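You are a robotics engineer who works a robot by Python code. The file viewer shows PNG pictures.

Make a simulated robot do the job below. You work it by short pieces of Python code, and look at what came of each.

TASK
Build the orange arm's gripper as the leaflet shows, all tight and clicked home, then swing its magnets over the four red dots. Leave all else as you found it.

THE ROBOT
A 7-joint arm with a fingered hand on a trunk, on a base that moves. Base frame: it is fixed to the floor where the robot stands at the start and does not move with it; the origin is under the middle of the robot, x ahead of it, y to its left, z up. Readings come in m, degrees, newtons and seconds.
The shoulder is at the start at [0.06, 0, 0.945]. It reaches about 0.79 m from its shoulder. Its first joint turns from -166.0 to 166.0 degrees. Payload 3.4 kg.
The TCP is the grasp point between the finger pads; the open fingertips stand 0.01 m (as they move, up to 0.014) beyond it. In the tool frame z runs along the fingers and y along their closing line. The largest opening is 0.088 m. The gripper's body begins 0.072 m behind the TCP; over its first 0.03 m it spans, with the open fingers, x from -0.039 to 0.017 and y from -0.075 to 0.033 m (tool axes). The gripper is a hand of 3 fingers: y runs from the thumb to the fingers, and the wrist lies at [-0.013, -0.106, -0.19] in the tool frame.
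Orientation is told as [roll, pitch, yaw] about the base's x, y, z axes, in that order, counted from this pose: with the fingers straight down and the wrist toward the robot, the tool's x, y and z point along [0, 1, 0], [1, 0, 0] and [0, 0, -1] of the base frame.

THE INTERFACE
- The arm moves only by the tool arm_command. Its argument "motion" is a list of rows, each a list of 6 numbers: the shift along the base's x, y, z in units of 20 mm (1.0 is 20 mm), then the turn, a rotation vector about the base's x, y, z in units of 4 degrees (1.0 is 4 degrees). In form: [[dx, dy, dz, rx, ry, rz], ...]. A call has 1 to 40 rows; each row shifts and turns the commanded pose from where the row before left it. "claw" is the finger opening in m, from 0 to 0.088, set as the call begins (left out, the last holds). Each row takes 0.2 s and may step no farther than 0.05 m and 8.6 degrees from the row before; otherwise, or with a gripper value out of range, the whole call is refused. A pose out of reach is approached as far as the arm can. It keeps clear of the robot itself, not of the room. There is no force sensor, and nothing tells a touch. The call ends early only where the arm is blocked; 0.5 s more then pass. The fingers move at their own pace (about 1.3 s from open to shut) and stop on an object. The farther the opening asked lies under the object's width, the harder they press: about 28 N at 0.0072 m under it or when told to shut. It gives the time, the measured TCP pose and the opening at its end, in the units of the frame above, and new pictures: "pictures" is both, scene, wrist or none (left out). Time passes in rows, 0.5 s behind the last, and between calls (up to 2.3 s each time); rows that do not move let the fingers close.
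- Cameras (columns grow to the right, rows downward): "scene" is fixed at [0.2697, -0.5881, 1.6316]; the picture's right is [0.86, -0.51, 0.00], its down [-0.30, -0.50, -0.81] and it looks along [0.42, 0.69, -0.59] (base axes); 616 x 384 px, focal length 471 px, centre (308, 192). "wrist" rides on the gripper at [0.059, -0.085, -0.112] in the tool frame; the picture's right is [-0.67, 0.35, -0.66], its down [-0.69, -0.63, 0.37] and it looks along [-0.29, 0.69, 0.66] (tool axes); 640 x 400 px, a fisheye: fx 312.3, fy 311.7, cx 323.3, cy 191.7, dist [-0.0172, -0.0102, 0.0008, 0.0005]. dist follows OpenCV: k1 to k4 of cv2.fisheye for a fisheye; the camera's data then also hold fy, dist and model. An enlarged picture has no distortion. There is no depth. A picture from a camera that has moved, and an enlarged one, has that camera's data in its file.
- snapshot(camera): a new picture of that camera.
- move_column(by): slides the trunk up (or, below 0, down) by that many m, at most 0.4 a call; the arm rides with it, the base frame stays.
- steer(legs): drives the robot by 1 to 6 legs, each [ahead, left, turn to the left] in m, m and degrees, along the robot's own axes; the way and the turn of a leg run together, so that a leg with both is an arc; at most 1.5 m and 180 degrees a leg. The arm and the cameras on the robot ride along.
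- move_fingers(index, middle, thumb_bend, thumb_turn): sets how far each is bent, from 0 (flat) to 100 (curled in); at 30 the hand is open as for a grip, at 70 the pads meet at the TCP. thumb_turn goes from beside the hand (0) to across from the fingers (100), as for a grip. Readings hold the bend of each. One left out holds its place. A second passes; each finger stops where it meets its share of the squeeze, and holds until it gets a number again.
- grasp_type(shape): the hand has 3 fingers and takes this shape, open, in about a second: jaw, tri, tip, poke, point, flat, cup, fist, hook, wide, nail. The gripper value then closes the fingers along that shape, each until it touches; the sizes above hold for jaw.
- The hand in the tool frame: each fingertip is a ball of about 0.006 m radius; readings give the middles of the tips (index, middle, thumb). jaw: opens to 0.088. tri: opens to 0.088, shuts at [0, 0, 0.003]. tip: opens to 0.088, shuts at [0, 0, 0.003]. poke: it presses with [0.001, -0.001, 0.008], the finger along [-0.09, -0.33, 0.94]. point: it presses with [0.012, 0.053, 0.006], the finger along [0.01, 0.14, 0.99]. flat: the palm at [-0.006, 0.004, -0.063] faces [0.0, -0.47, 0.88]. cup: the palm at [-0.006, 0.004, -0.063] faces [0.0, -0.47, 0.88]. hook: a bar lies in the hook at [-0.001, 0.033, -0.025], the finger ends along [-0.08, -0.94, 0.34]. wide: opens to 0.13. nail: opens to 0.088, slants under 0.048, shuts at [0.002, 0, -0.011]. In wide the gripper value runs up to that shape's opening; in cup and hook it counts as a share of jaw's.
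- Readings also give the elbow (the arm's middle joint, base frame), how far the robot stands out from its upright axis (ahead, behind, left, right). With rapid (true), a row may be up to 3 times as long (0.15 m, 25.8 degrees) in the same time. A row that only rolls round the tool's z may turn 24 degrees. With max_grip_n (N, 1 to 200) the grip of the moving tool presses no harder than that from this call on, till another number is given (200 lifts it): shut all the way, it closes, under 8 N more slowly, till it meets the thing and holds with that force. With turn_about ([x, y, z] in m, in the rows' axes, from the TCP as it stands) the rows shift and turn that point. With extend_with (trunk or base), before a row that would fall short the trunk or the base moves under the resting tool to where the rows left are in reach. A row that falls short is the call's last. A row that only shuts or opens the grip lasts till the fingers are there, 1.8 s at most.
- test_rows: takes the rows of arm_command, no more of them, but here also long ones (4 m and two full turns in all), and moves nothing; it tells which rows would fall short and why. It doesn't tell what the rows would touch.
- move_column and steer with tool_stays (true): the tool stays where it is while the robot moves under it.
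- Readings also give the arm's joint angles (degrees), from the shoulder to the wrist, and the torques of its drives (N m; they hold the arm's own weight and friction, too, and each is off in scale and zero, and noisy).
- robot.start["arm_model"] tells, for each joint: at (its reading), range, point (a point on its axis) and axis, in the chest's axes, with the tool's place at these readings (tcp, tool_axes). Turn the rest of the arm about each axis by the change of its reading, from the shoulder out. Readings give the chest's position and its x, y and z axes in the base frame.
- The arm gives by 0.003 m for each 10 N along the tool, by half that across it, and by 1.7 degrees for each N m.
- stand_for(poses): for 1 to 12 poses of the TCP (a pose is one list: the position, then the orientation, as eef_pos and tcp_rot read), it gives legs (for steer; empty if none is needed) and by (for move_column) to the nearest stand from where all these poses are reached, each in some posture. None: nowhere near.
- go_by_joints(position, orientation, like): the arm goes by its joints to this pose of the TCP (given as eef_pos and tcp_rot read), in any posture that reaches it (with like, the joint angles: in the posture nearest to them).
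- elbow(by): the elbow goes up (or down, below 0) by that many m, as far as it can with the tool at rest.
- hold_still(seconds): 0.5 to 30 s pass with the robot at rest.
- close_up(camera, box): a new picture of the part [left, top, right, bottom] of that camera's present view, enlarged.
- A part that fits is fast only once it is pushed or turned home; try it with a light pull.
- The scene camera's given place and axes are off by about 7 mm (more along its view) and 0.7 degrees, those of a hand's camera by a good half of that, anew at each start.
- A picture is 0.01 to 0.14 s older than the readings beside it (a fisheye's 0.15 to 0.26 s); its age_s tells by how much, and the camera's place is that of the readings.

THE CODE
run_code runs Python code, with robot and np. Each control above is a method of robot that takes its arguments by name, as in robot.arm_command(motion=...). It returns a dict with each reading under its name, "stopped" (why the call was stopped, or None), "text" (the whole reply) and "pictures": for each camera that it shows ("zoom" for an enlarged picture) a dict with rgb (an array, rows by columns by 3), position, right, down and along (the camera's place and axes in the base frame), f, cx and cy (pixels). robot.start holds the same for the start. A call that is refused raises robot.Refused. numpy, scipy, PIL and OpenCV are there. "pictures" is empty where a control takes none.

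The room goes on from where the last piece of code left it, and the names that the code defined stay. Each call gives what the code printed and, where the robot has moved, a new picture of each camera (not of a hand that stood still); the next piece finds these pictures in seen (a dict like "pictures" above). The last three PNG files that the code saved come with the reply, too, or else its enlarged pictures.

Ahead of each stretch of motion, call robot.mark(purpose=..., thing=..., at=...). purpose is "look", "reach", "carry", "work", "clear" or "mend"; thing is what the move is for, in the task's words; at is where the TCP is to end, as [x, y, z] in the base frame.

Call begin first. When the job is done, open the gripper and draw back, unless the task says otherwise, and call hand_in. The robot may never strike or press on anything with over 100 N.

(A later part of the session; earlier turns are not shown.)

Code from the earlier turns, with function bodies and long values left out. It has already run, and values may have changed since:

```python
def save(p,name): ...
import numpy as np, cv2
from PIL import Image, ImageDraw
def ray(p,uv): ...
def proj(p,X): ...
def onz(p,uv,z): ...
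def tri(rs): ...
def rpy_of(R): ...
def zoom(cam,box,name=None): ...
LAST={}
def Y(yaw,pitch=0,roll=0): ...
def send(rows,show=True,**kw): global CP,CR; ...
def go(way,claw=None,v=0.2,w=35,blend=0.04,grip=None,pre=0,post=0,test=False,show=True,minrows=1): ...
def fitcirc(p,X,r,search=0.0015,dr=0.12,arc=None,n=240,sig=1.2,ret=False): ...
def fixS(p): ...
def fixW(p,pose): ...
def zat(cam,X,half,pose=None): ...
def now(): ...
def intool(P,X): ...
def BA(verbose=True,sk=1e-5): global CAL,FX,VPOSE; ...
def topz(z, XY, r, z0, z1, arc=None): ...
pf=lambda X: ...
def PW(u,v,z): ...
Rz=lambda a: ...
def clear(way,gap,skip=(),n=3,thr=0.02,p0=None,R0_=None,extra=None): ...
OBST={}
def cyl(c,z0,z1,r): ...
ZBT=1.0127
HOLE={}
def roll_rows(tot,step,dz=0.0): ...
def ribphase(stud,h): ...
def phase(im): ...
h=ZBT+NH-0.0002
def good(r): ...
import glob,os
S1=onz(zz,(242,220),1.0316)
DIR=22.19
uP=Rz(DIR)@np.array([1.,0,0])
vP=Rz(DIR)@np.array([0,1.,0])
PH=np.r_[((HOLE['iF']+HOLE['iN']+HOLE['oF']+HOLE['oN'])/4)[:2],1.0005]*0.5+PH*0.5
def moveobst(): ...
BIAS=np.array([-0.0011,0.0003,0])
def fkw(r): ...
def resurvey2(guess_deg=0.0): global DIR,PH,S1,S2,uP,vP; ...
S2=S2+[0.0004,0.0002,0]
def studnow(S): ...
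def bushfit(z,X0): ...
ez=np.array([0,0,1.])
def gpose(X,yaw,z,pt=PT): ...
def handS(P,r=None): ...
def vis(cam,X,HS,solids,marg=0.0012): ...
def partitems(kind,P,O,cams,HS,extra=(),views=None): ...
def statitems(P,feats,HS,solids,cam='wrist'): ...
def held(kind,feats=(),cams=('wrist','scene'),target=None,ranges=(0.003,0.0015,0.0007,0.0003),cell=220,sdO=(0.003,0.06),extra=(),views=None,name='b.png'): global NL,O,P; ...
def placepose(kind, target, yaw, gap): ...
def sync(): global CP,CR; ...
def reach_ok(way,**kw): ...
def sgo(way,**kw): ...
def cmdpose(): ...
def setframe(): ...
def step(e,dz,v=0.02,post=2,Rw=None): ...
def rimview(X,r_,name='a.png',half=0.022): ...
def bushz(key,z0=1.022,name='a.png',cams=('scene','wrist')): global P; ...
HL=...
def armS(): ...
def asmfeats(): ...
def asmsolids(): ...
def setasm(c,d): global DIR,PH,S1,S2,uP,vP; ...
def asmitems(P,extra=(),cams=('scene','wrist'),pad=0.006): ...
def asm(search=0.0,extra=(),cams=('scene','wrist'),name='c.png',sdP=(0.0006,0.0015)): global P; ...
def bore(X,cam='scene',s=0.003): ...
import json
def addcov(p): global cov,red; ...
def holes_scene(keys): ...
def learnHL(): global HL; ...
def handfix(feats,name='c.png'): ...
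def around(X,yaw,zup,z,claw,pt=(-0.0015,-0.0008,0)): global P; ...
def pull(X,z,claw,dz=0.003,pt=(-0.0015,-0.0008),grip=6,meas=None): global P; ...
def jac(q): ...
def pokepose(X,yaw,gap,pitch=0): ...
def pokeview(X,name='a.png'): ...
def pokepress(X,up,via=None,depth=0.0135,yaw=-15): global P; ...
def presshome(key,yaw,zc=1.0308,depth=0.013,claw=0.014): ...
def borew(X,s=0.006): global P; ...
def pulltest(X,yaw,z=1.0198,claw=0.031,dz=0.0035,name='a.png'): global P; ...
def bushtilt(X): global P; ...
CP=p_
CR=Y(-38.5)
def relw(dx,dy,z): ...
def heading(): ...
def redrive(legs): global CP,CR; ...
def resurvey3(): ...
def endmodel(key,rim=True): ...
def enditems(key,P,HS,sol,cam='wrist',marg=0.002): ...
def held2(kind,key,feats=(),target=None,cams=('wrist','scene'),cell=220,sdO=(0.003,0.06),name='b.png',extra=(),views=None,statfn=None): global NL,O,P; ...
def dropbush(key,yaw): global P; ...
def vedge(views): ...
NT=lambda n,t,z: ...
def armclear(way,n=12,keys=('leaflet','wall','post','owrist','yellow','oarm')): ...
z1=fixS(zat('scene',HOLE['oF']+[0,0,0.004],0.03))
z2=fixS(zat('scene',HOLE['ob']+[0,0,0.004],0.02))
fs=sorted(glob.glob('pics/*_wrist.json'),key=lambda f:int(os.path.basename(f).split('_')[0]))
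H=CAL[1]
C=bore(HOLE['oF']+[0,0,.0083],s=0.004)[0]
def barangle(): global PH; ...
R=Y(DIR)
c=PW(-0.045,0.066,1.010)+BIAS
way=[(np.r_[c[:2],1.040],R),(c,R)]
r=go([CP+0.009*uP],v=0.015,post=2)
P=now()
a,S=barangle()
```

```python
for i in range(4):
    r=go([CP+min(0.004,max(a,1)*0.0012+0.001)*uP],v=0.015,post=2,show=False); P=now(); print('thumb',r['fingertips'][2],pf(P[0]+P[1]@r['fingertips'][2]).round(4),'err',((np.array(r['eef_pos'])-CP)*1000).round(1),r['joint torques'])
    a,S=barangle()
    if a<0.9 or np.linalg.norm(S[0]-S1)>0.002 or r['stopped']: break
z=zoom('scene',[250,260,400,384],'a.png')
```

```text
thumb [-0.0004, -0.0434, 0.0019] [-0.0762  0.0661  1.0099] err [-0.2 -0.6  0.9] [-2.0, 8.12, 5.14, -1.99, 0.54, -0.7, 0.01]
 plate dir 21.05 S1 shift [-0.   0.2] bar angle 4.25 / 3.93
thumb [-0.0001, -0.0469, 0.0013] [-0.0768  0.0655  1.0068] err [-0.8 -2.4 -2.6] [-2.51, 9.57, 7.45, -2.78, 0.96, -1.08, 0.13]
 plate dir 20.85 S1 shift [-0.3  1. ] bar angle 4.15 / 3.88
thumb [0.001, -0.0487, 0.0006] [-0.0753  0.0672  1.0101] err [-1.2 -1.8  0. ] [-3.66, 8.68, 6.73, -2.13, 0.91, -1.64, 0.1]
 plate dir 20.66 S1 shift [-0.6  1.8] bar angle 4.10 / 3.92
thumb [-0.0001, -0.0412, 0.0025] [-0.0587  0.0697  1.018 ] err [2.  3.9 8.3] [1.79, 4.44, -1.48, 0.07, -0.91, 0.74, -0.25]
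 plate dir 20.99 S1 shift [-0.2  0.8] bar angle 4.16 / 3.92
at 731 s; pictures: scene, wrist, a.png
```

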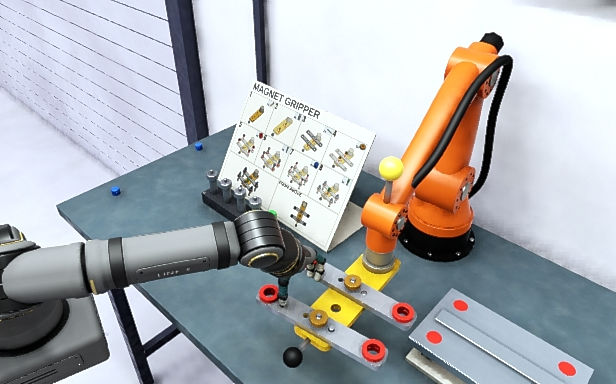

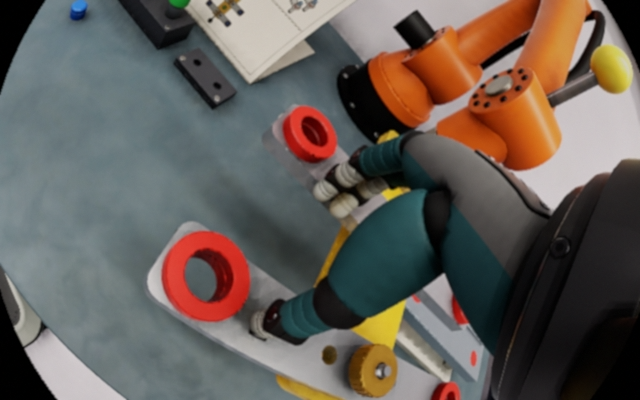

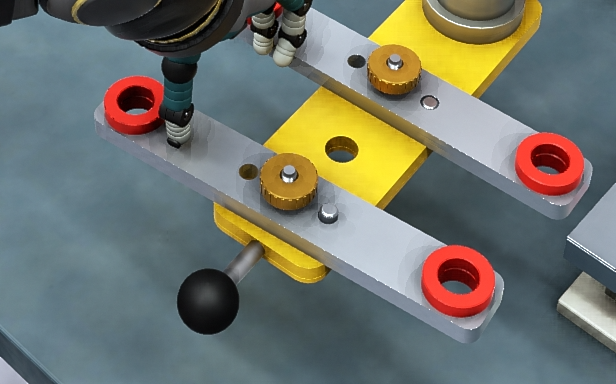

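```python
z0=fixS(zat('scene',HOLE['ob']+[0,0,0.004],0.02))
r=go([CP+[-0.002,0,0.012],np.r_[CP[:2],1.048]],v=0.05,blend=0.004,post=2); P=now()
a,S=barangle()
z1=fixS(zat('scene',HOLE['ob']+[0,0,0.004],0.02))
Image.fromarray(np.hstack([z0['rgb'],z1['rgb']])).save('a.png')
st_=[ribphase(S_,h) for S_ in S]; print([round(phase(s),1) for s in st_])
```

```text
t=732.8 pos [0.5476, -0.1174, 1.0473] rot [-0.2, 0.5, 20.6] gap 0.0676 stop None 
  q [-92.7, -55.7, -98.9, 77.0, -32.5, 60.3, -39.9] tips [[0.0048, 0.0407, 0.0023], [-0.0086, 0.0405, 0.0029], [-0.0002, -0.0415, 0.0023]] base [0.0529, 0.1535, -0.3] chest [0.0553, 0.1506, 1.0759]
  cmd [ 0.5468 -0.1168  1.048 ] [ 0.    0.   21.09] meas-cmd mm [ 0.8 -0.6 -0.7]
 plate dir 21.01 S1 shift [-0.2  0.7] bar angle 4.19 / 3.91
  stud shift [ 0.   -0.01]
  stud shift [ 0.01 -0.01]
[np.float64(-5.4), np.float64(3.2)]
at 733 s; pictures: scene, wrist, a.png
```

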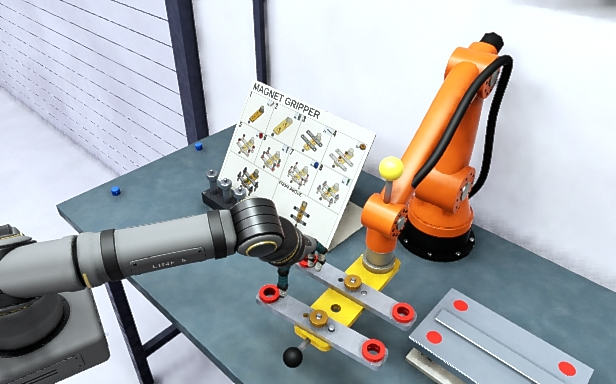

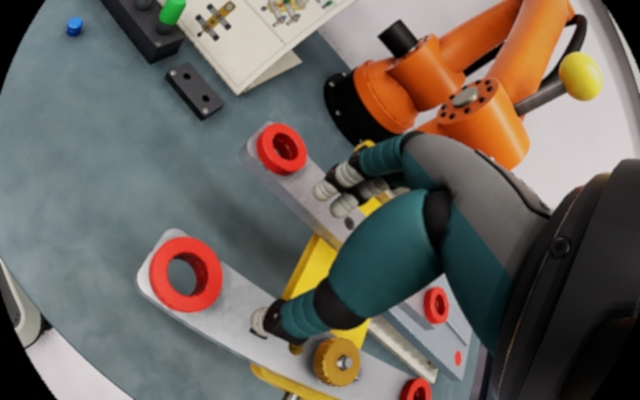

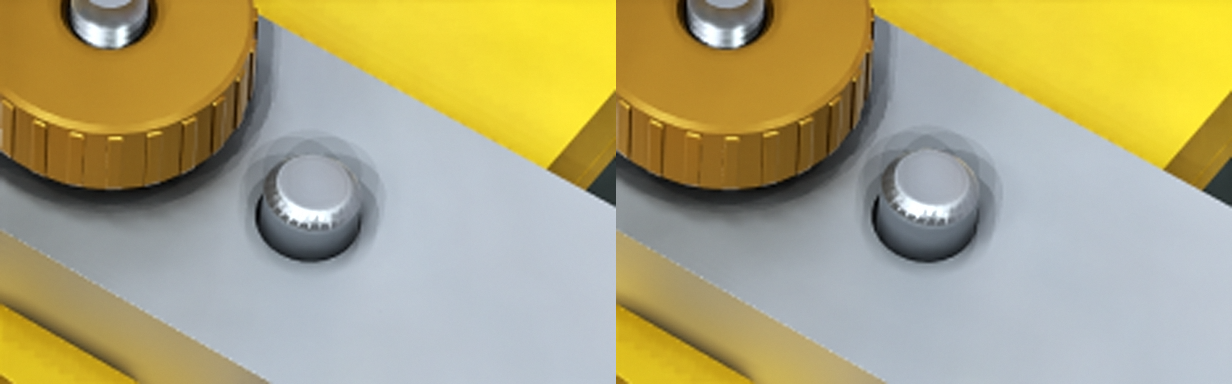

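```python
S1,S2=S; d=S2-S1; H_=dict(HOLE); setasm((S1+S2)/2,np.degrees(np.arctan2(d[1],d[0])))
R=Y(DIR); c=PW(-0.0535,0.100,1.003)+BIAS
robot.mark(purpose='mend',thing='bar',at=PW(-0.035,0.093,1.003).round(4).tolist())
way=[(np.r_[c[:2],1.042],R),(c,R)]; clear(way,0.056)
r=sgo(way,claw=0.056,v=0.06,w=30,blend=0.005,post=1); P=now(); print('thumb u',pf(P[0]+P[1]@r['fingertips'][2]))
dirp=0.93*uP-0.37*vP
for i,s in enumerate((0.010,0.004,0.004)):
    r=go([CP+s*dirp],v=0.015,post=2,show=False); P=now(); print('thumb',r['fingertips'][2],pf(P[0]+P[1]@r['fingertips'][2]).round(4),'err',((np.array(r['eef_pos'])-CP)*1000).round(1),r['joint torques'])
    a,S=barangle()
    if a<1.2 or np.linalg.norm(S[0]-S1)>0.002 or r['stopped'] or P[0][2]>1.008: break
z=zoom('scene',[250,260,400,384],'a.png')
```

```text
clearance: [('barOut', 5, 'index', 0.77)]
t=735.5 pos [0.5034, -0.0961, 1.0028] rot [-0.2, 0.5, 20.6] gap 0.0542 stop None 
  q [-79.4, -54.5, -96.5, 96.8, -32.7, 50.1, -39.4] tips [[0.0047, 0.0339, 0.0026], [-0.0085, 0.0341, 0.0028], [-0.0002, -0.0338, 0.0017]] base [0.053, 0.1535, -0.3] chest [0.0552, 0.1506, 1.0759]
  cmd [ 0.5032 -0.0964  1.003 ] [ 0.    0.   21.01] meas-cmd mm [ 0.2  0.3 -0.2]
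thumb u [-0.087   0.1015  1.0019]
thumb [0.0005, -0.0359, 0.0017] [-0.0811  0.0987  1.0024] err [-0.7  0.4 -0.6] [-0.42, 7.59, 5.29, -2.91, 0.35, -0.5, -0.01]
 plate dir 20.99 S1 shift [0.  0.1] bar angle 4.21 / 3.93
thumb [0.0014, -0.0391, 0.0015] [-0.0804  0.0967  1.0032] err [-0.2 -0.7  2. ] [-0.84, 7.72, 5.33, -3.07, 0.28, -0.9, -0.05]
 plate dir 20.99 S1 shift [0. 0.] bar angle 4.19 / 3.93
thumb [0.0023, -0.04, 0.0017] [-0.0785  0.0975  1.0033] err [-1.1  0.6  1.5] [-2.03, 7.17, 5.23, -2.95, 0.33, -1.48, -0.06]
 plate dir 21.02 S1 shift [ 0.1 -0.2] bar angle 4.30 / 3.92
at 740 s; pictures: scene, wrist, a.png
```

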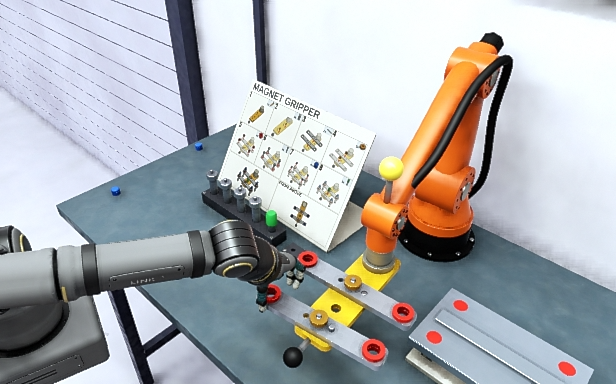

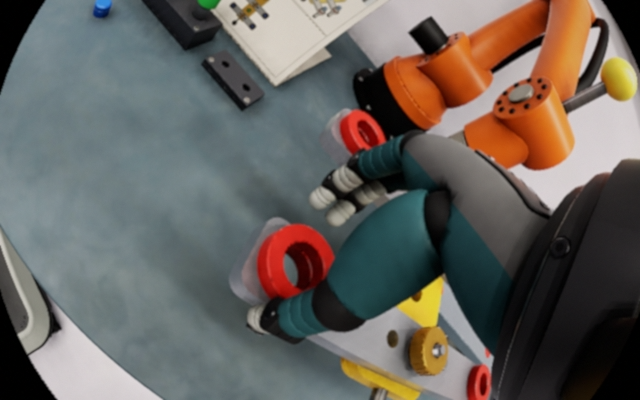

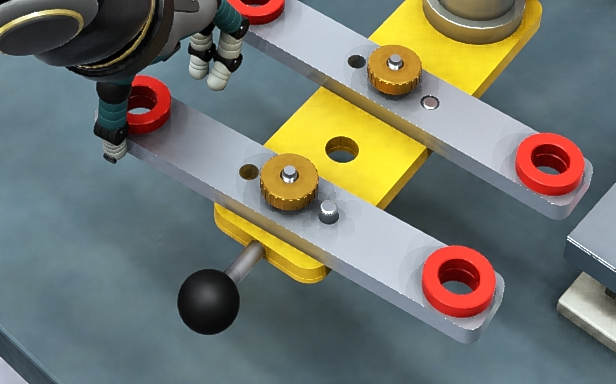

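```python
for i,s in enumerate((0.004,0.004,0.004)):
    r=go([CP+s*dirp],v=0.015,post=2,show=False); P=now(); print('thumb',r['fingertips'][2],pf(P[0]+P[1]@r['fingertips'][2]).round(4),'err',((np.array(r['eef_pos'])-CP)*1000).round(1),r['joint torques'])
    a,S=barangle()
    if a<1.5 or np.linalg.norm(S[0]-S1)>0.002 or r['stopped'] or P[0][2]>1.008: break
z=zoom('scene',[250,260,400,384],'a.png')
```

```text
thumb [0.0011, -0.0416, 0.0026] [-0.0777  0.0944  1.0035] err [-2.7 -0.5  2. ] [-3.3, 6.9, 5.51, -2.36, 0.59, -1.66, -0.03]
 plate dir 20.75 S1 shift [-0.1  0.4] bar angle 5.31 / 3.84
thumb [0.0011, -0.0416, 0.0026] [-0.075   0.0918  1.0028] err [-3.2 -1.3  1.9] [-4.17, 7.57, 7.08, -2.32, 0.94, -1.72, 0.05]
 plate dir 20.33 S1 shift [-4.1  3.1] bar angle 7.90 / 6.99
at 744 s; pictures: scene, wrist, a.png
```

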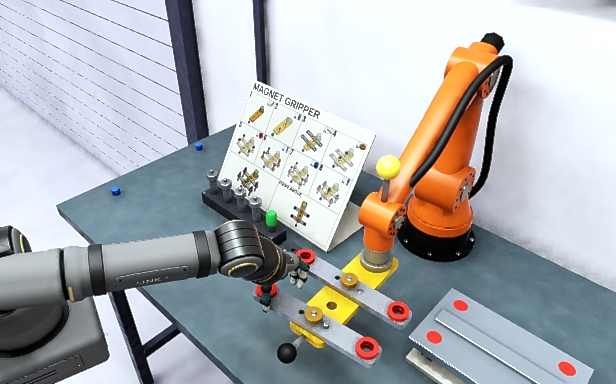

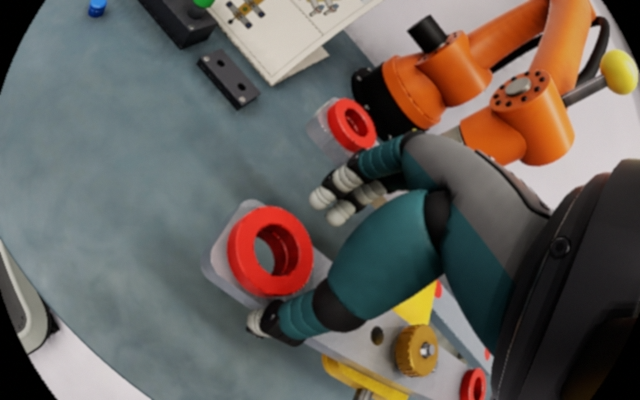

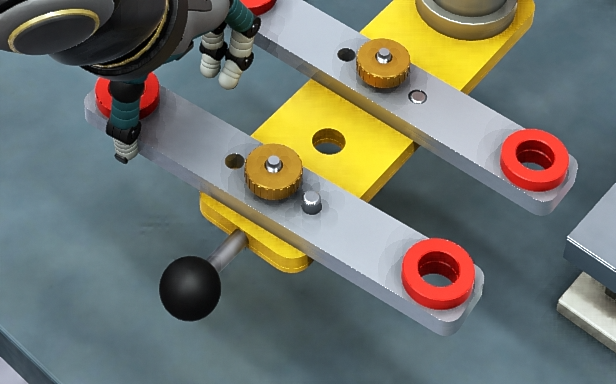

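```python
robot.mark(purpose='mend',thing='knurled nut',at=[0.54,-0.178,1.026])
r=go([CP-0.016*uP,CP-0.017*uP+[0,0,0.01],np.r_[(CP-0.017*uP)[:2],1.055]],v=0.06,blend=0.004,post=2); P=now()
z=fixS(zoom('scene',[250,230,450,384],'a.png'))
```

```text
t=746.2 pos [0.5136, -0.1025, 1.0567] rot [-0.1, 0.4, 20.7] gap 0.0542 stop None 
  q [-82.6, -52.1, -93.8, 87.5, -30.1, 58.4, -39.1] tips [[0.0047, 0.0339, 0.0026], [-0.0085, 0.0341, 0.0028], [0.0001, -0.0349, 0.0017]] base [0.0529, 0.1535, -0.3] chest [0.0557, 0.1506, 1.0758]
  cmd [ 0.5134 -0.1028  1.055 ] [ 0.    0.   21.01] meas-cmd mm [0.2 0.3 1.7]
at 746 s; pictures: scene, wrist, a.png
```

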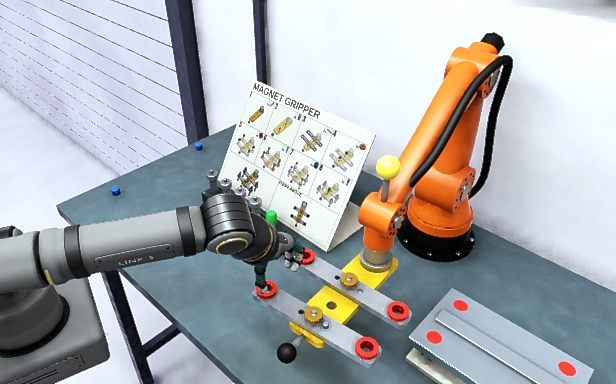

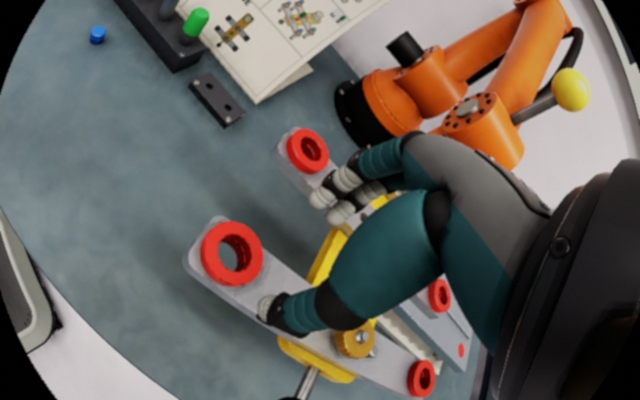

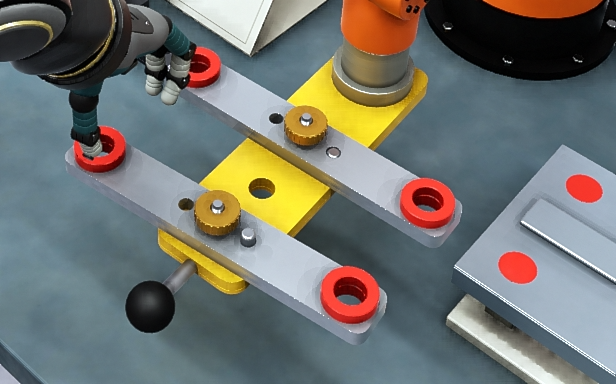

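```python
def survey4(guess=None):
    # plate pose from the studs and the centre hole, then the holes
    global S1,S2
    S=[]
    for X in (guess or (S1,S2)):
        z=fixS(zat('scene',X-[0,0,0.004],0.024)); N=fitcirc(z,np.r_[X[:2],1.027],0.015,0.007,dr=0.0)[0]
        S.append(fitcirc(z,np.r_[N[:2],1.0316],0.00294,0.0015,dr=0.02)[0])
    d=S[1]-S[0]; old=PH.copy(); setasm((S[0]+S[1])/2,np.degrees(np.arctan2(d[1],d[0])))
    print(' PH',PH[:2].round(4),'DIR %.2f'%DIR,'len %.1f'%(np.linalg.norm(d)*1000),'moved',((PH-old)[:2]*1000).round(1))
def outerangle():
    C=bore(HOLE['oN']+[0,0,.0083],s=0.007)[0]; v=pf(C); a=np.degrees(np.arctan2(v[0]+0.05,-v[1])); print(' outer bar angle %.2f'%a,(v[:2]*1000).round(1))
    for k,s in (('oF',.1),('oa',.025),('ob',-.025),('oN',-.1)): HL[k]=(-0.05-s*np.sin(np.radians(a)),s*np.cos(np.radians(a)))
    setasm(PH,DIR); return a
survey4([onz(z,(218,205),1.0316),onz(z,(306,117),1.0316)]); outerangle()
OBST['dowel']=cyl(HOLE['ob'],ZBT,1.022,0.005)
yw=-12; c,R=gpose(S1,yw,1.0248,np.array([-0.001,-0.0012,0]))
way=[(c+[-0.004,0.01,0.028],R),(c+[0,0,0.018],R),(c,R)]; clear(way,0.044,skip=('nuts','studs'))
r=sgo(way,claw=0.044,v=0.09,w=35,blend=0.008,post=2); P=now(); print('stud in tool',(intool(P,S1)*1000).round(1),P[0])
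save(zat('scene',S1,0.045),'a.png')
```

```text
PH [ 0.5868 -0.1622] DIR 19.48 len 99.9 moved [-3.3  8.7]
 outer bar angle 3.96 [-43.1 -99.8]
clearance: [('barOut', 3, 'middle', 0.96), ('dowel', 7, 'middle', 0.96), ('plate', 15, 'middle', 0.96)]
t=748.4 pos [0.539, -0.1787, 1.0262] rot [-0.4, 0.4, -12.3] gap 0.044 stop None 
  q [-91.1, -45.2, -111.8, 83.9, -36.5, 42.9, -9.8] tips [[0.0049, 0.0283, 0.0033], [-0.009, 0.0285, 0.0024], [-0.001, -0.0291, 0.0029]] base [0.053, 0.1535, -0.3] chest [0.0558, 0.1506, 1.0758]
  cmd [ 0.54   -0.1778  1.0248] [  0.   0. -12.] meas-cmd mm [-1.  -0.9  1.4]
stud in tool [-0.5  0.1 -5.4] [ 0.5397 -0.1784  1.0262]
at 748 s; pictures: scene, wrist, a.png
```

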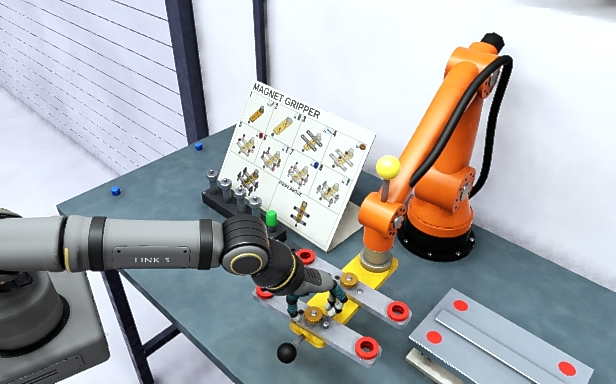

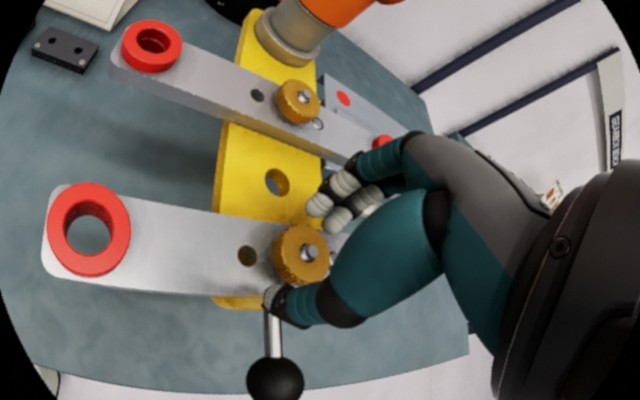

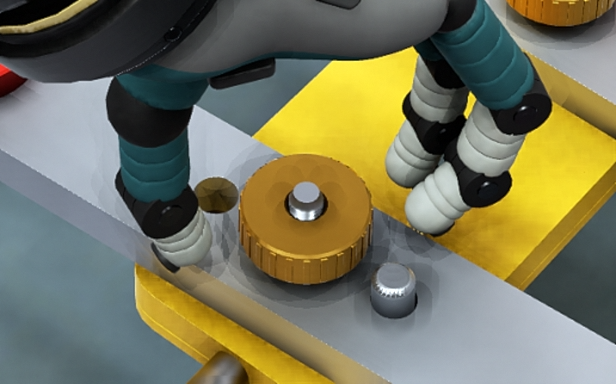

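```python
def protr(S):
    z=fixS(zat('scene',S-[0,0,0.004],0.019)); Cs=fitcirc(z,S,0.00294,0.003,dr=0.02)[0]; a0=np.degrees(np.arctan2(*(z['position']-Cs)[1::-1])); out=[]
    for r_,arc in ((0.015,(a0+120,a0+240)),(0.0145,(a0-50,a0+50)),(0.00438,(a0-100,a0+100))):
        C,rr,im=fitcirc(z,np.r_[Cs[:2],1.027],r_,0.002,dr=0,arc=arc); o,d=ray(z,proj(z,C)); X,res=tri([(o,d),(np.r_[Cs[:2],0],ez)]); out.append(round(float(1.0316-X[2])*1000,2))
    return out,Cs
print(protr(S1)); sts=[ribphase(S1,h)]
d=CR@np.array([0.0003,0.0008,0])+[0,0,-0.0015]
rows=[np.r_[d/0.02,0,0,0].tolist(),[0,0,-0.025,0,0,0],[0,0,-0.025,0,0,0],[0,0,-0.025,0,0,0]]+roll_rows(36,9,dz=-0.001)
r=send(rows,claw=0.0,max_grip_n=16)
Sx=studnow(S1); sts.append(ribphase(Sx,h)); print([round(phase(s),1) for s in sts],((Sx-S1)*1000).round(1)); Image.fromarray(np.vstack(sts)).save('b.png')
P=now(); save(fixW(zat('wrist',S1,0.04,P),P),'a.png')
```

```text
([4.77, 5.15, 4.54], array([ 0.5398, -0.1788,  1.0316]))
  stud shift [0.07 0.01]
t=750.8 pos [0.5426, -0.1764, 1.0252] rot [-0.2, 0.0, 23.6] gap 0.0078 stop None 
  q [-97.1, -64.1, -101.2, 62.0, -34.1, 67.9, -51.5] tips [[0.0039, 0.0103, 0.004], [-0.0107, 0.0009, 0.0014], [-0.0035, -0.0121, 0.0017]] base [0.053, 0.1535, -0.3] chest [0.0549, 0.1512, 1.0762]
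  cmd [ 0.5408 -0.1777  1.0208] [ 0.  0. 24.] meas-cmd mm [1.8 1.3 4.4]
  stud shift [-3.13  1.58]
[np.float64(-3.9), np.float64(1.0)] [-3.1 -0.5  0. ]
at 751 s; pictures: scene, wrist, b.png, a.png
```

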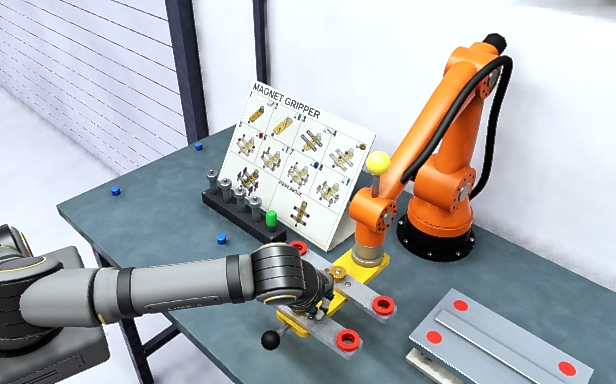

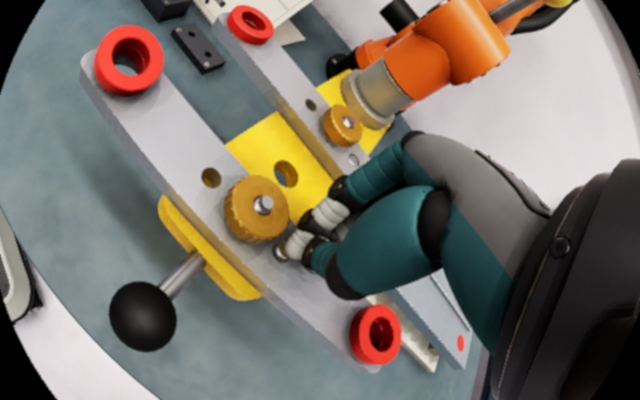

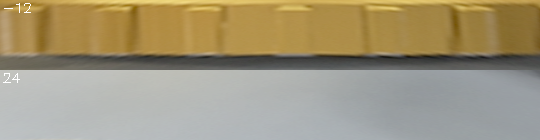

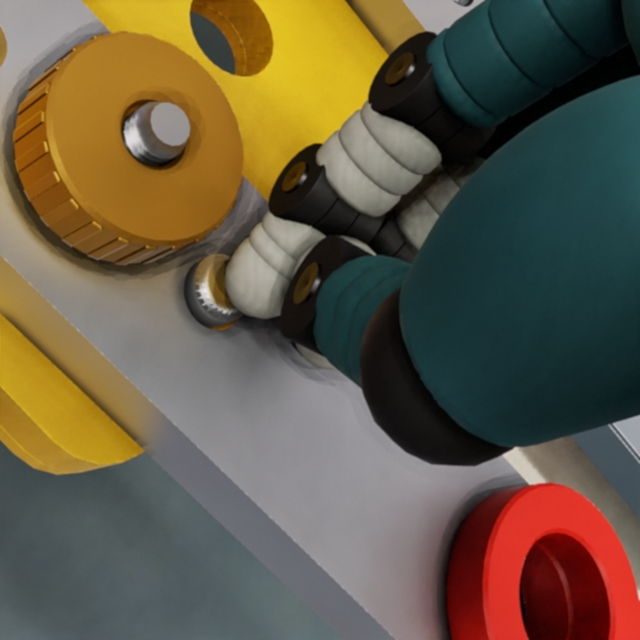

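```python
r=go([CP+[0,0,0.012],CP+[0,0,0.035]],v=0.06,blend=0.004,post=1,claw=0.02); P=now()
z=fixS(zoom('scene',[240,220,440,374],'a.png'))
w=fixW(robot.snapshot(camera='wrist')['pictures']['wrist'],P)
```

```text
t=752.8 pos [0.5416, -0.176, 1.056] rot [-0.4, 0.1, 23.5] gap 0.0203 stop None 
  q [-98.7, -61.9, -100.1, 57.9, -33.3, 72.1, -50.7] tips [[0.0052, 0.0158, 0.0026], [-0.0091, 0.0161, 0.003], [0.0003, -0.017, 0.0024]] base [0.053, 0.1535, -0.3] chest [0.0565, 0.1503, 1.0755]
  cmd [ 0.5408 -0.1777  1.0558] [ 0.  0. 24.] meas-cmd mm [0.8 1.7 0.2]
at 753 s; pictures: scene, wrist, a.png
```

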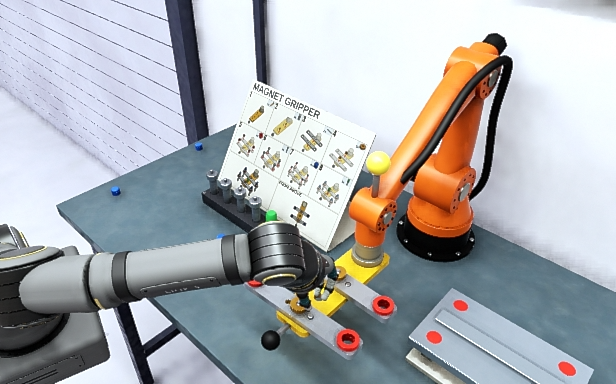

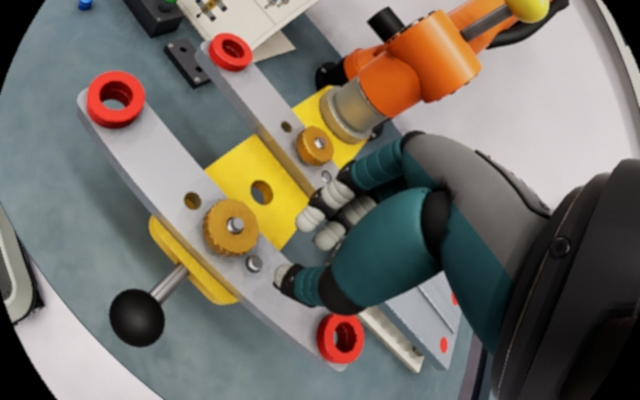

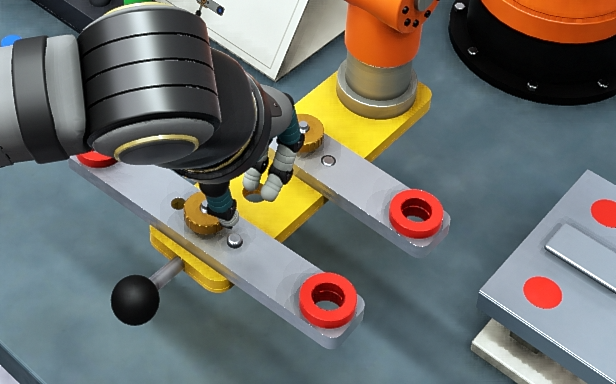

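```python
g1=onz(w,(237,222),1.0316); g2=onz(w,(321,142),1.0316); S=[]
for X in (g1,g2):
    zw=fixW(zat('wrist',X,0.014,P),P); S.append(fitcirc(zw,X,0.00294,0.003,dr=0.02)[0])
d=S[1]-S[0]; setasm((S[0]+S[1])/2,np.degrees(np.arctan2(d[1],d[0]))); print(PH,DIR,np.linalg.norm(d))
for k in ('oF','oN','iF'):
    C=borew(HOLE[k]+[0,0,.0083],s=0.008)[0]; print(k,(pf(C)[:2]*1000).round(1))
outerangle()
zw=fixW(zat('wrist',HOLE['ob'],0.016,P),P); zs=fixS(zat('scene',HOLE['ob'],0.016))
print(topz(zw,HOLE['ob'],0.0035,1.012,1.02)[:3])
Image.fromarray(np.hstack([cv2.resize(zw['rgb'],(384,384)),zs['rgb']])).save('a.png')
```

```text
[ 0.5781 -0.1361  1.0005] 16.12609562793421 0.0963703797424563
oF [-53.7 102.1]
oN [ -43.1 -103. ]
iF [ 52.9 101.7]
 outer bar angle 2.98 [-44.8 -99.7]
(np.float64(1.0188824474165936), 0.0005788049142848951, np.float64(0.003804417855677038))
at 753 s; pictures: a.png
```

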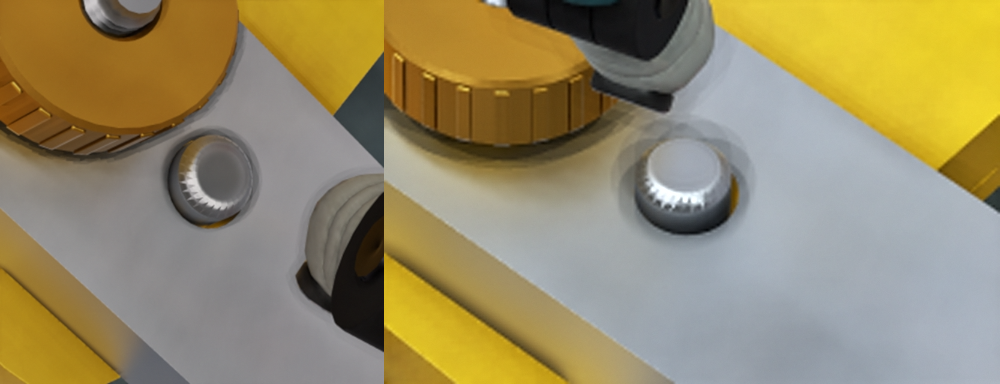

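```python
S1w=S[0]; setasm(S1w+0.05*Rz(15.2)@np.array([1,0,0]),15.2)
yw=-82; c,R=gpose(S1w,yw,1.0265,np.array([-0.001,-0.0012,0]))
robot.mark(purpose='mend',thing='knurled nut',at=c.round(4).tolist())
way=[(c+[0,0,0.022],R)]; clear(way+[(c,R)],0.044,skip=('nuts','studs','dowel'),thr=0.03)
r=sgo(way,claw=0.044,v=0.09,w=42,post=2); P=now()
survey4(); outerangle(); print(protr(S1)); print((intool(P,S1)*1000).round(1))
save(zat('scene',S1,0.045),'a.png')
```

```text
clearance: [('barOut', 5, 'middle', 0.98), ('plate', 17, 'middle', 0.98), ('blackball', 29, 'middle', 0.98)]
t=756.2 pos [0.5325, -0.1495, 1.0473] rot [-0.2, 0.3, -82.6] gap 0.0433 stop None 
  q [-113.7, -33.0, -124.7, 85.3, -65.4, 69.2, 85.2] tips [[0.0052, 0.028, 0.0025], [-0.0086, 0.028, 0.0037], [0.0004, -0.0293, 0.0018]] base [0.053, 0.1535, -0.3] chest [0.0556, 0.1508, 1.0763]
  cmd [ 0.5318 -0.1502  1.0485] [  0.   0. -82.] meas-cmd mm [ 0.7  0.7 -1.2]
 PH [ 0.5781 -0.1353] DIR 15.90 len 99.9 moved [-2.  1.]
 outer bar angle 3.07 [ -44.6 -100.6]
([4.86, 5.05, 4.71], array([ 0.53  , -0.149 ,  1.0316]))
[-2.2 -1.1 15.8]
at 756 s; pictures: scene, wrist, a.png
```

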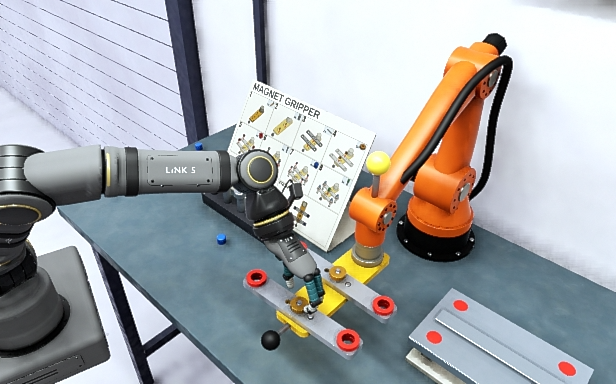

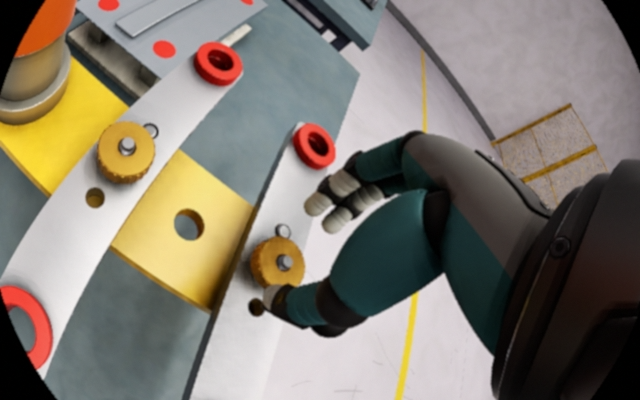

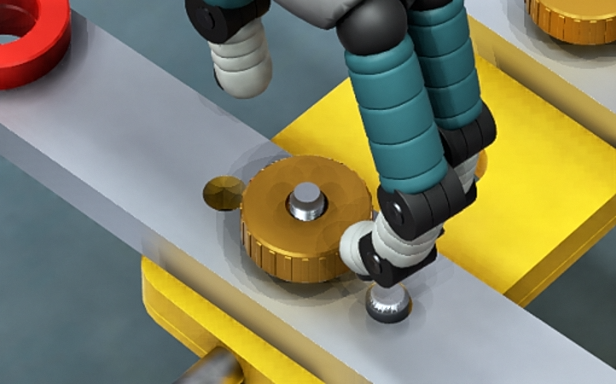

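```python
yw=-74; c,R=gpose(S1,yw,1.0268,np.array([-0.001,-0.0012,0]))
r=sgo([(c+[0,0,0.008],R),(c,R)],v=0.05,w=30,blend=0.003,post=2); P=now(); e=intool(P,S1); print('stud in tool',(e*1000).round(1),P[0])
sts=[ribphase(S1,h)]
if np.linalg.norm(e[:2]-[-0.001,-0.0012])<0.0022 and abs(P[0][2]-1.0265)<0.002:
    d=CR@np.r_[(e[:2]-[-0.001,-0.0012])*0.7,0]+[0,0,(1.026-P[0][2])*0.7]
    rows=[np.r_[d/0.02,0,0,0].tolist(),[0,0,-0.04,0,0,0],[0,0,-0.06,0,0,0]]+roll_rows(36,9,dz=-0.0025)
    r=send(rows,claw=0.0,max_grip_n=20)
    Sx=studnow(S1); sts.append(ribphase(Sx,h)); print([round(phase(s),1) for s in sts],((Sx-S1)*1000).round(1)); Image.fromarray(np.vstack(sts)).save('b.png')
save(zat('scene',S1,0.045),'a.png')
```

```text
t=757.7 pos [0.5309, -0.1494, 1.0267] rot [-0.2, 0.2, -74.6] gap 0.0433 stop None 
  q [-109.3, -32.4, -123.1, 91.3, -66.8, 61.2, 81.5] tips [[0.0052, 0.028, 0.0025], [-0.0086, 0.028, 0.0037], [0.0004, -0.0293, 0.0018]] base [0.053, 0.1535, -0.3] chest [0.0555, 0.1508, 1.0763]
  cmd [ 0.5302 -0.1496  1.0268] [  0.   0. -74.] meas-cmd mm [ 0.7  0.2 -0.1]
stud in tool [-0.7 -0.5 -4.6] [ 0.5308 -0.1493  1.027 ]
  stud shift [0.07 0.04]
t=760.8 pos [0.5324, -0.1472, 1.024] rot [-0.3, 0.0, -39.0] gap 0.0191 stop None 
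  q [-89.7, -36.7, -108.2, 97.7, -61.6, 42.4, 42.2] tips [[0.0058, 0.0143, 0.0028], [-0.0096, 0.0147, 0.0032], [0.0054, -0.0163, 0.002]] base [0.053, 0.1535, -0.2] chest [0.0552, 0.1511, 1.0763]
  cmd [ 0.5305 -0.15    1.0216] [  0.   0. -38.] meas-cmd mm [1.9 2.8 2.4]
  stud shift [0.   0.02]
[np.float64(-3.6), np.float64(-6.6)] [ 0.1 -0.2  0. ]
at 761 s; pictures: scene, wrist, b.png, a.png
```

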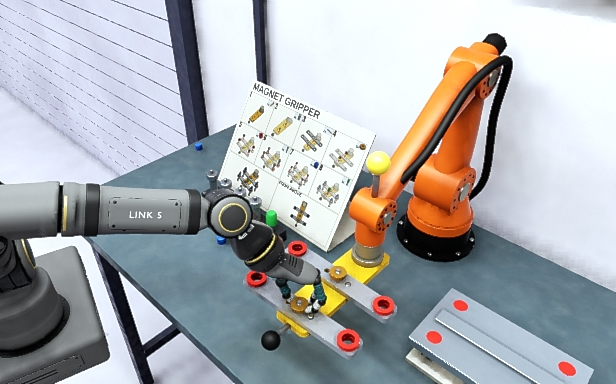

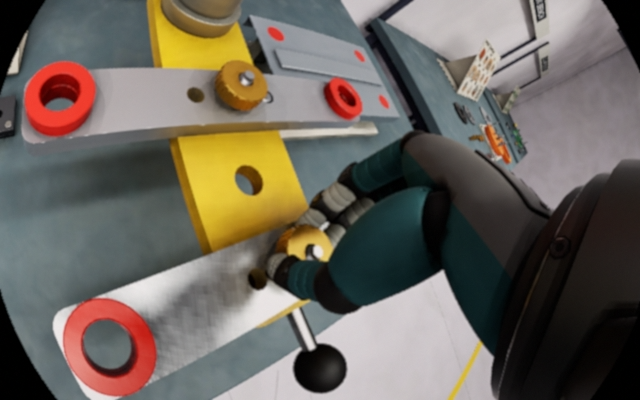

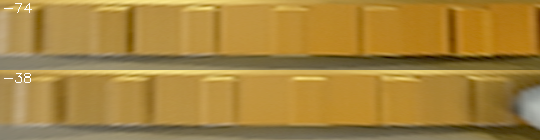

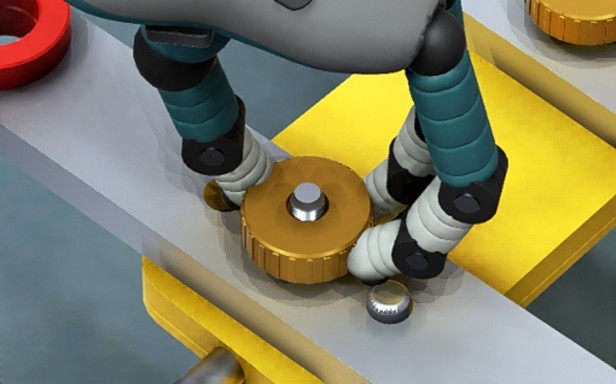

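```python
for i in range(2):
    r=send(roll_rows(8,8),show=False); Sx=studnow(S1); sts.append(ribphase(Sx,h))
    print(r['eef_pos'],r['tcp_rot'][2],r['fingertips'],'phase',round(phase(sts[-1]),1),((Sx-S1)*1000).round(1),protr(Sx)[0])
    if np.linalg.norm(Sx-S1)>0.002 or r['eef_pos'][2]>1.028: break
Image.fromarray(np.vstack(sts)).save('b.png'); save(zat('scene',S1,0.045),'a.png')
```

```text
stud shift [-0.   -0.01]
[0.5332, -0.1454, 1.0226] -30.4 [[0.0047, 0.0088, 0.0021], [-0.0101, 0.014, 0.0027], [-0.0012, -0.0128, 0.0015]] phase 0.4 [ 0.6 -1.6  0. ] [4.7, 5.13, 4.63]
  stud shift [-0.  0.]
[0.533, -0.1462, 1.0228] -22.7 [[0.0047, 0.0106, 0.0016], [-0.0103, 0.0132, 0.0021], [0.0012, -0.013, 0.0012]] phase 1.3 [ 0.7 -2.   0. ] [4.87, 5.14, 4.61]
at 763 s; pictures: scene, wrist, b.png, a.png
```

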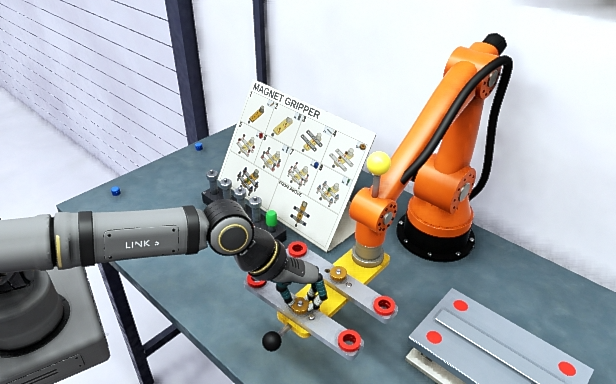

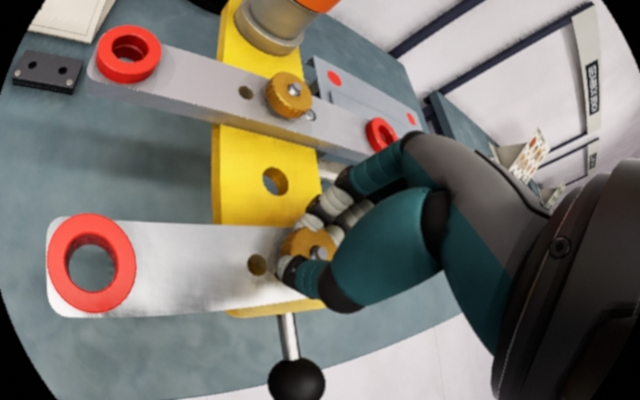

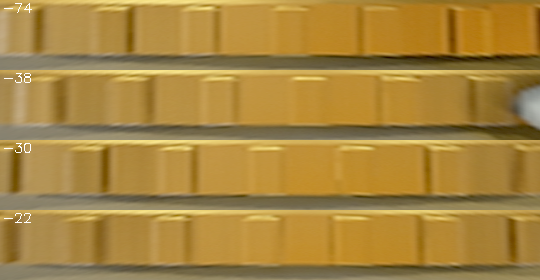

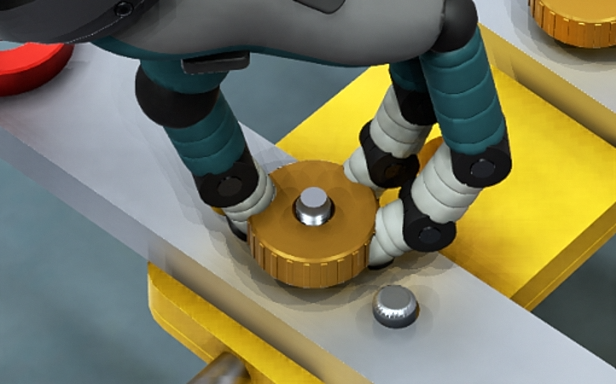

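```python
r=send([[0,0,0.1,0,0,0],[0,0,0.1,0,0,0]],claw=0.058,show=False)
r=go([CP+[0,0,0.02]],v=0.08,post=2); P=now()
survey4(); a=outerangle(); sts.append(ribphase(S1,h)); print(phase(sts[-1]),protr(S1)[0],protr(S2)[0])
save(zat('scene',S1,0.06),'a.png')
```

```text
t=765.2 pos [0.5318, -0.151, 1.0451] rot [0.1, 0.5, -22.8] gap 0.0561 stop None 
  q [-84.1, -45.4, -98.5, 92.5, -55.4, 46.9, 17.0] tips [[0.0051, 0.035, 0.0034], [-0.0088, 0.0355, 0.0023], [0.0004, -0.0354, 0.0022]] base [0.053, 0.1535, -0.3] chest [0.0566, 0.1503, 1.0742]
  cmd [ 0.5305 -0.15    1.0456] [  0.   0. -22.] meas-cmd mm [ 1.3 -1.  -0.5]
 PH [ 0.5786 -0.1371] DIR 16.35 len 99.9 moved [ 0.5 -1.8]
 outer bar angle 2.98 [ -44.8 -100.5]
  stud shift [0.08 0.05]
0.8655411204496309 [4.77, 5.14, 4.6] [4.8, 5.04, 4.54]
at 765 s; pictures: scene, wrist, a.png
```

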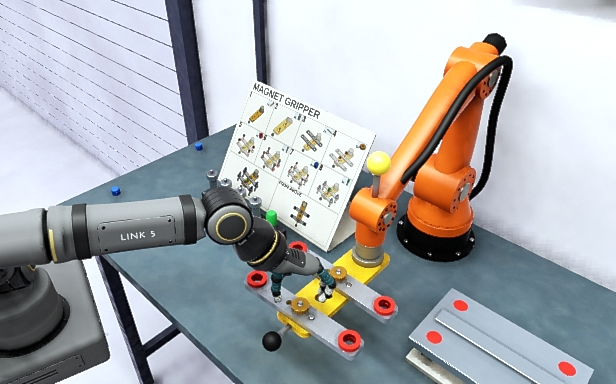

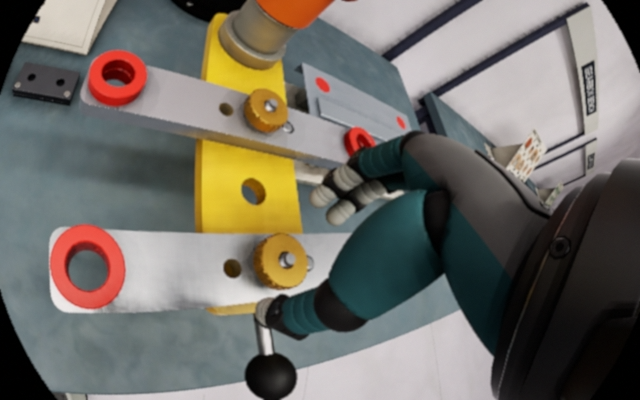

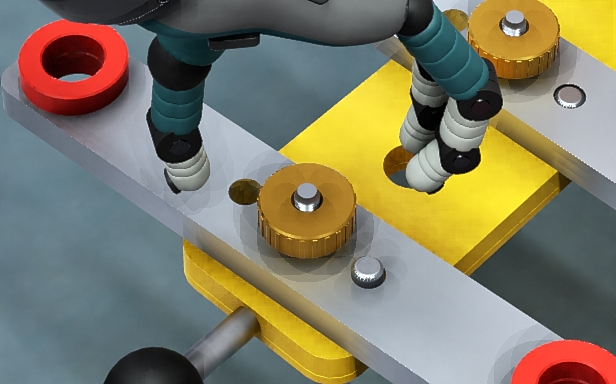

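```python
def nutgrip(S,yw,grip,push=0.002,first=0):
    global P
    c,R=gpose(S,yw,1.0268,np.array([-0.001,-0.0012,0]))
    way=[(np.r_[c[:2],max(CP[2]-0.01,1.0275)],R),(c,R)] if CP[2]>1.033 else [(c,R)]
    r=sgo(way,claw=0.044,v=0.05,w=45,blend=0.003,post=1,show=False); P=now(); e=intool(P,S); print('stud in tool',(e*1000).round(1),P[0])
    assert np.linalg.norm(e[:2]-[-0.001,-0.0012])<0.003 and abs(P[0][2]-1.0265)<0.003
    d=CR@np.r_[(e[:2]-[-0.001,-0.0012])*0.7,0]+[0,0,(1.0262-P[0][2])*0.7]
    return send([np.r_[d/0.02,0,0,0].tolist(),[0,0,-push/0.04,0,0,0],[0,0,-push/0.04,0,0,0]]+(roll_rows(first,9) if first else []),claw=0.0,max_grip_n=grip,show=False)
def nutlog(S):
    r=LAST; Sx=studnow(S); sts.append(ribphase(Sx,h)); print(r['eef_pos'],r['tcp_rot'][2],r['fingertips'],'phase %.1f'%phase(sts[-1]),((Sx-S)*1000)[:2].round(1),protr(Sx)[0])
    return not(r['stopped'] or np.linalg.norm(Sx-S)>0.003 or not 1.0225<r['eef_pos'][2]<1.029)
_rp=ribphase
def ribphase(S,h):
    import io,contextlib
    with contextlib.redirect_stdout(io.StringIO()): return _rp(S,h)
sts=[ribphase(S1,h)]; print(phase(sts[0]))
r=nutgrip(S1,-88,20,first=10); ok=nutlog(S1)
for i in range(4):
    if not ok: break
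    r=send(roll_rows(10,10),show=False); ok=nutlog(S1)
Image.fromarray(np.vstack(sts)).save('b.png'); save(zat('scene',S1,0.045),'a.png')
```

```text
0.8747605555046748
stud in tool [-1.5 -0.4 -5. ] [ 0.5321 -0.1515  1.0266]
[0.5309, -0.1516, 1.0258] -78.7 [[0.0035, 0.0163, 0.0038], [-0.0105, 0.0143, 0.0024], [0.0005, -0.0175, 0.0019]] phase -5.3 [0.  0.2] [4.81, 3.81, 4.66]
[0.5311, -0.1515, 1.0256] -68.4 [[0.0042, 0.0159, 0.0029], [-0.0105, 0.0143, 0.0024], [0.0002, -0.0183, 0.002]] phase -1.1 [0.1 0.1] [4.82, 3.73, 4.6]
[0.5314, -0.1514, 1.0257] -58.4 [[0.0042, 0.0159, 0.0029], [-0.0105, 0.0143, 0.0024], [0.0002, -0.0183, 0.002]] phase 2.4 [0.1 0.1] [4.73, 4.87, 4.56]
[0.531, -0.1516, 1.026] -48.3 [[0.0042, 0.0159, 0.0029], [-0.0105, 0.0143, 0.0024], [-0.0011, -0.0173, 0.002]] phase 5.0 [0.1 0.1] [4.71, 4.91, 4.49]
[0.5311, -0.1517, 1.0261] -38.7 [[0.0042, 0.0159, 0.0029], [-0.0105, 0.0143, 0.0024], [-0.0011, -0.0173, 0.002]] phase -5.6 [ 0.1 -0. ] [4.64, 4.9, 4.43]
at 774 s; pictures: scene, wrist, b.png, a.png
```

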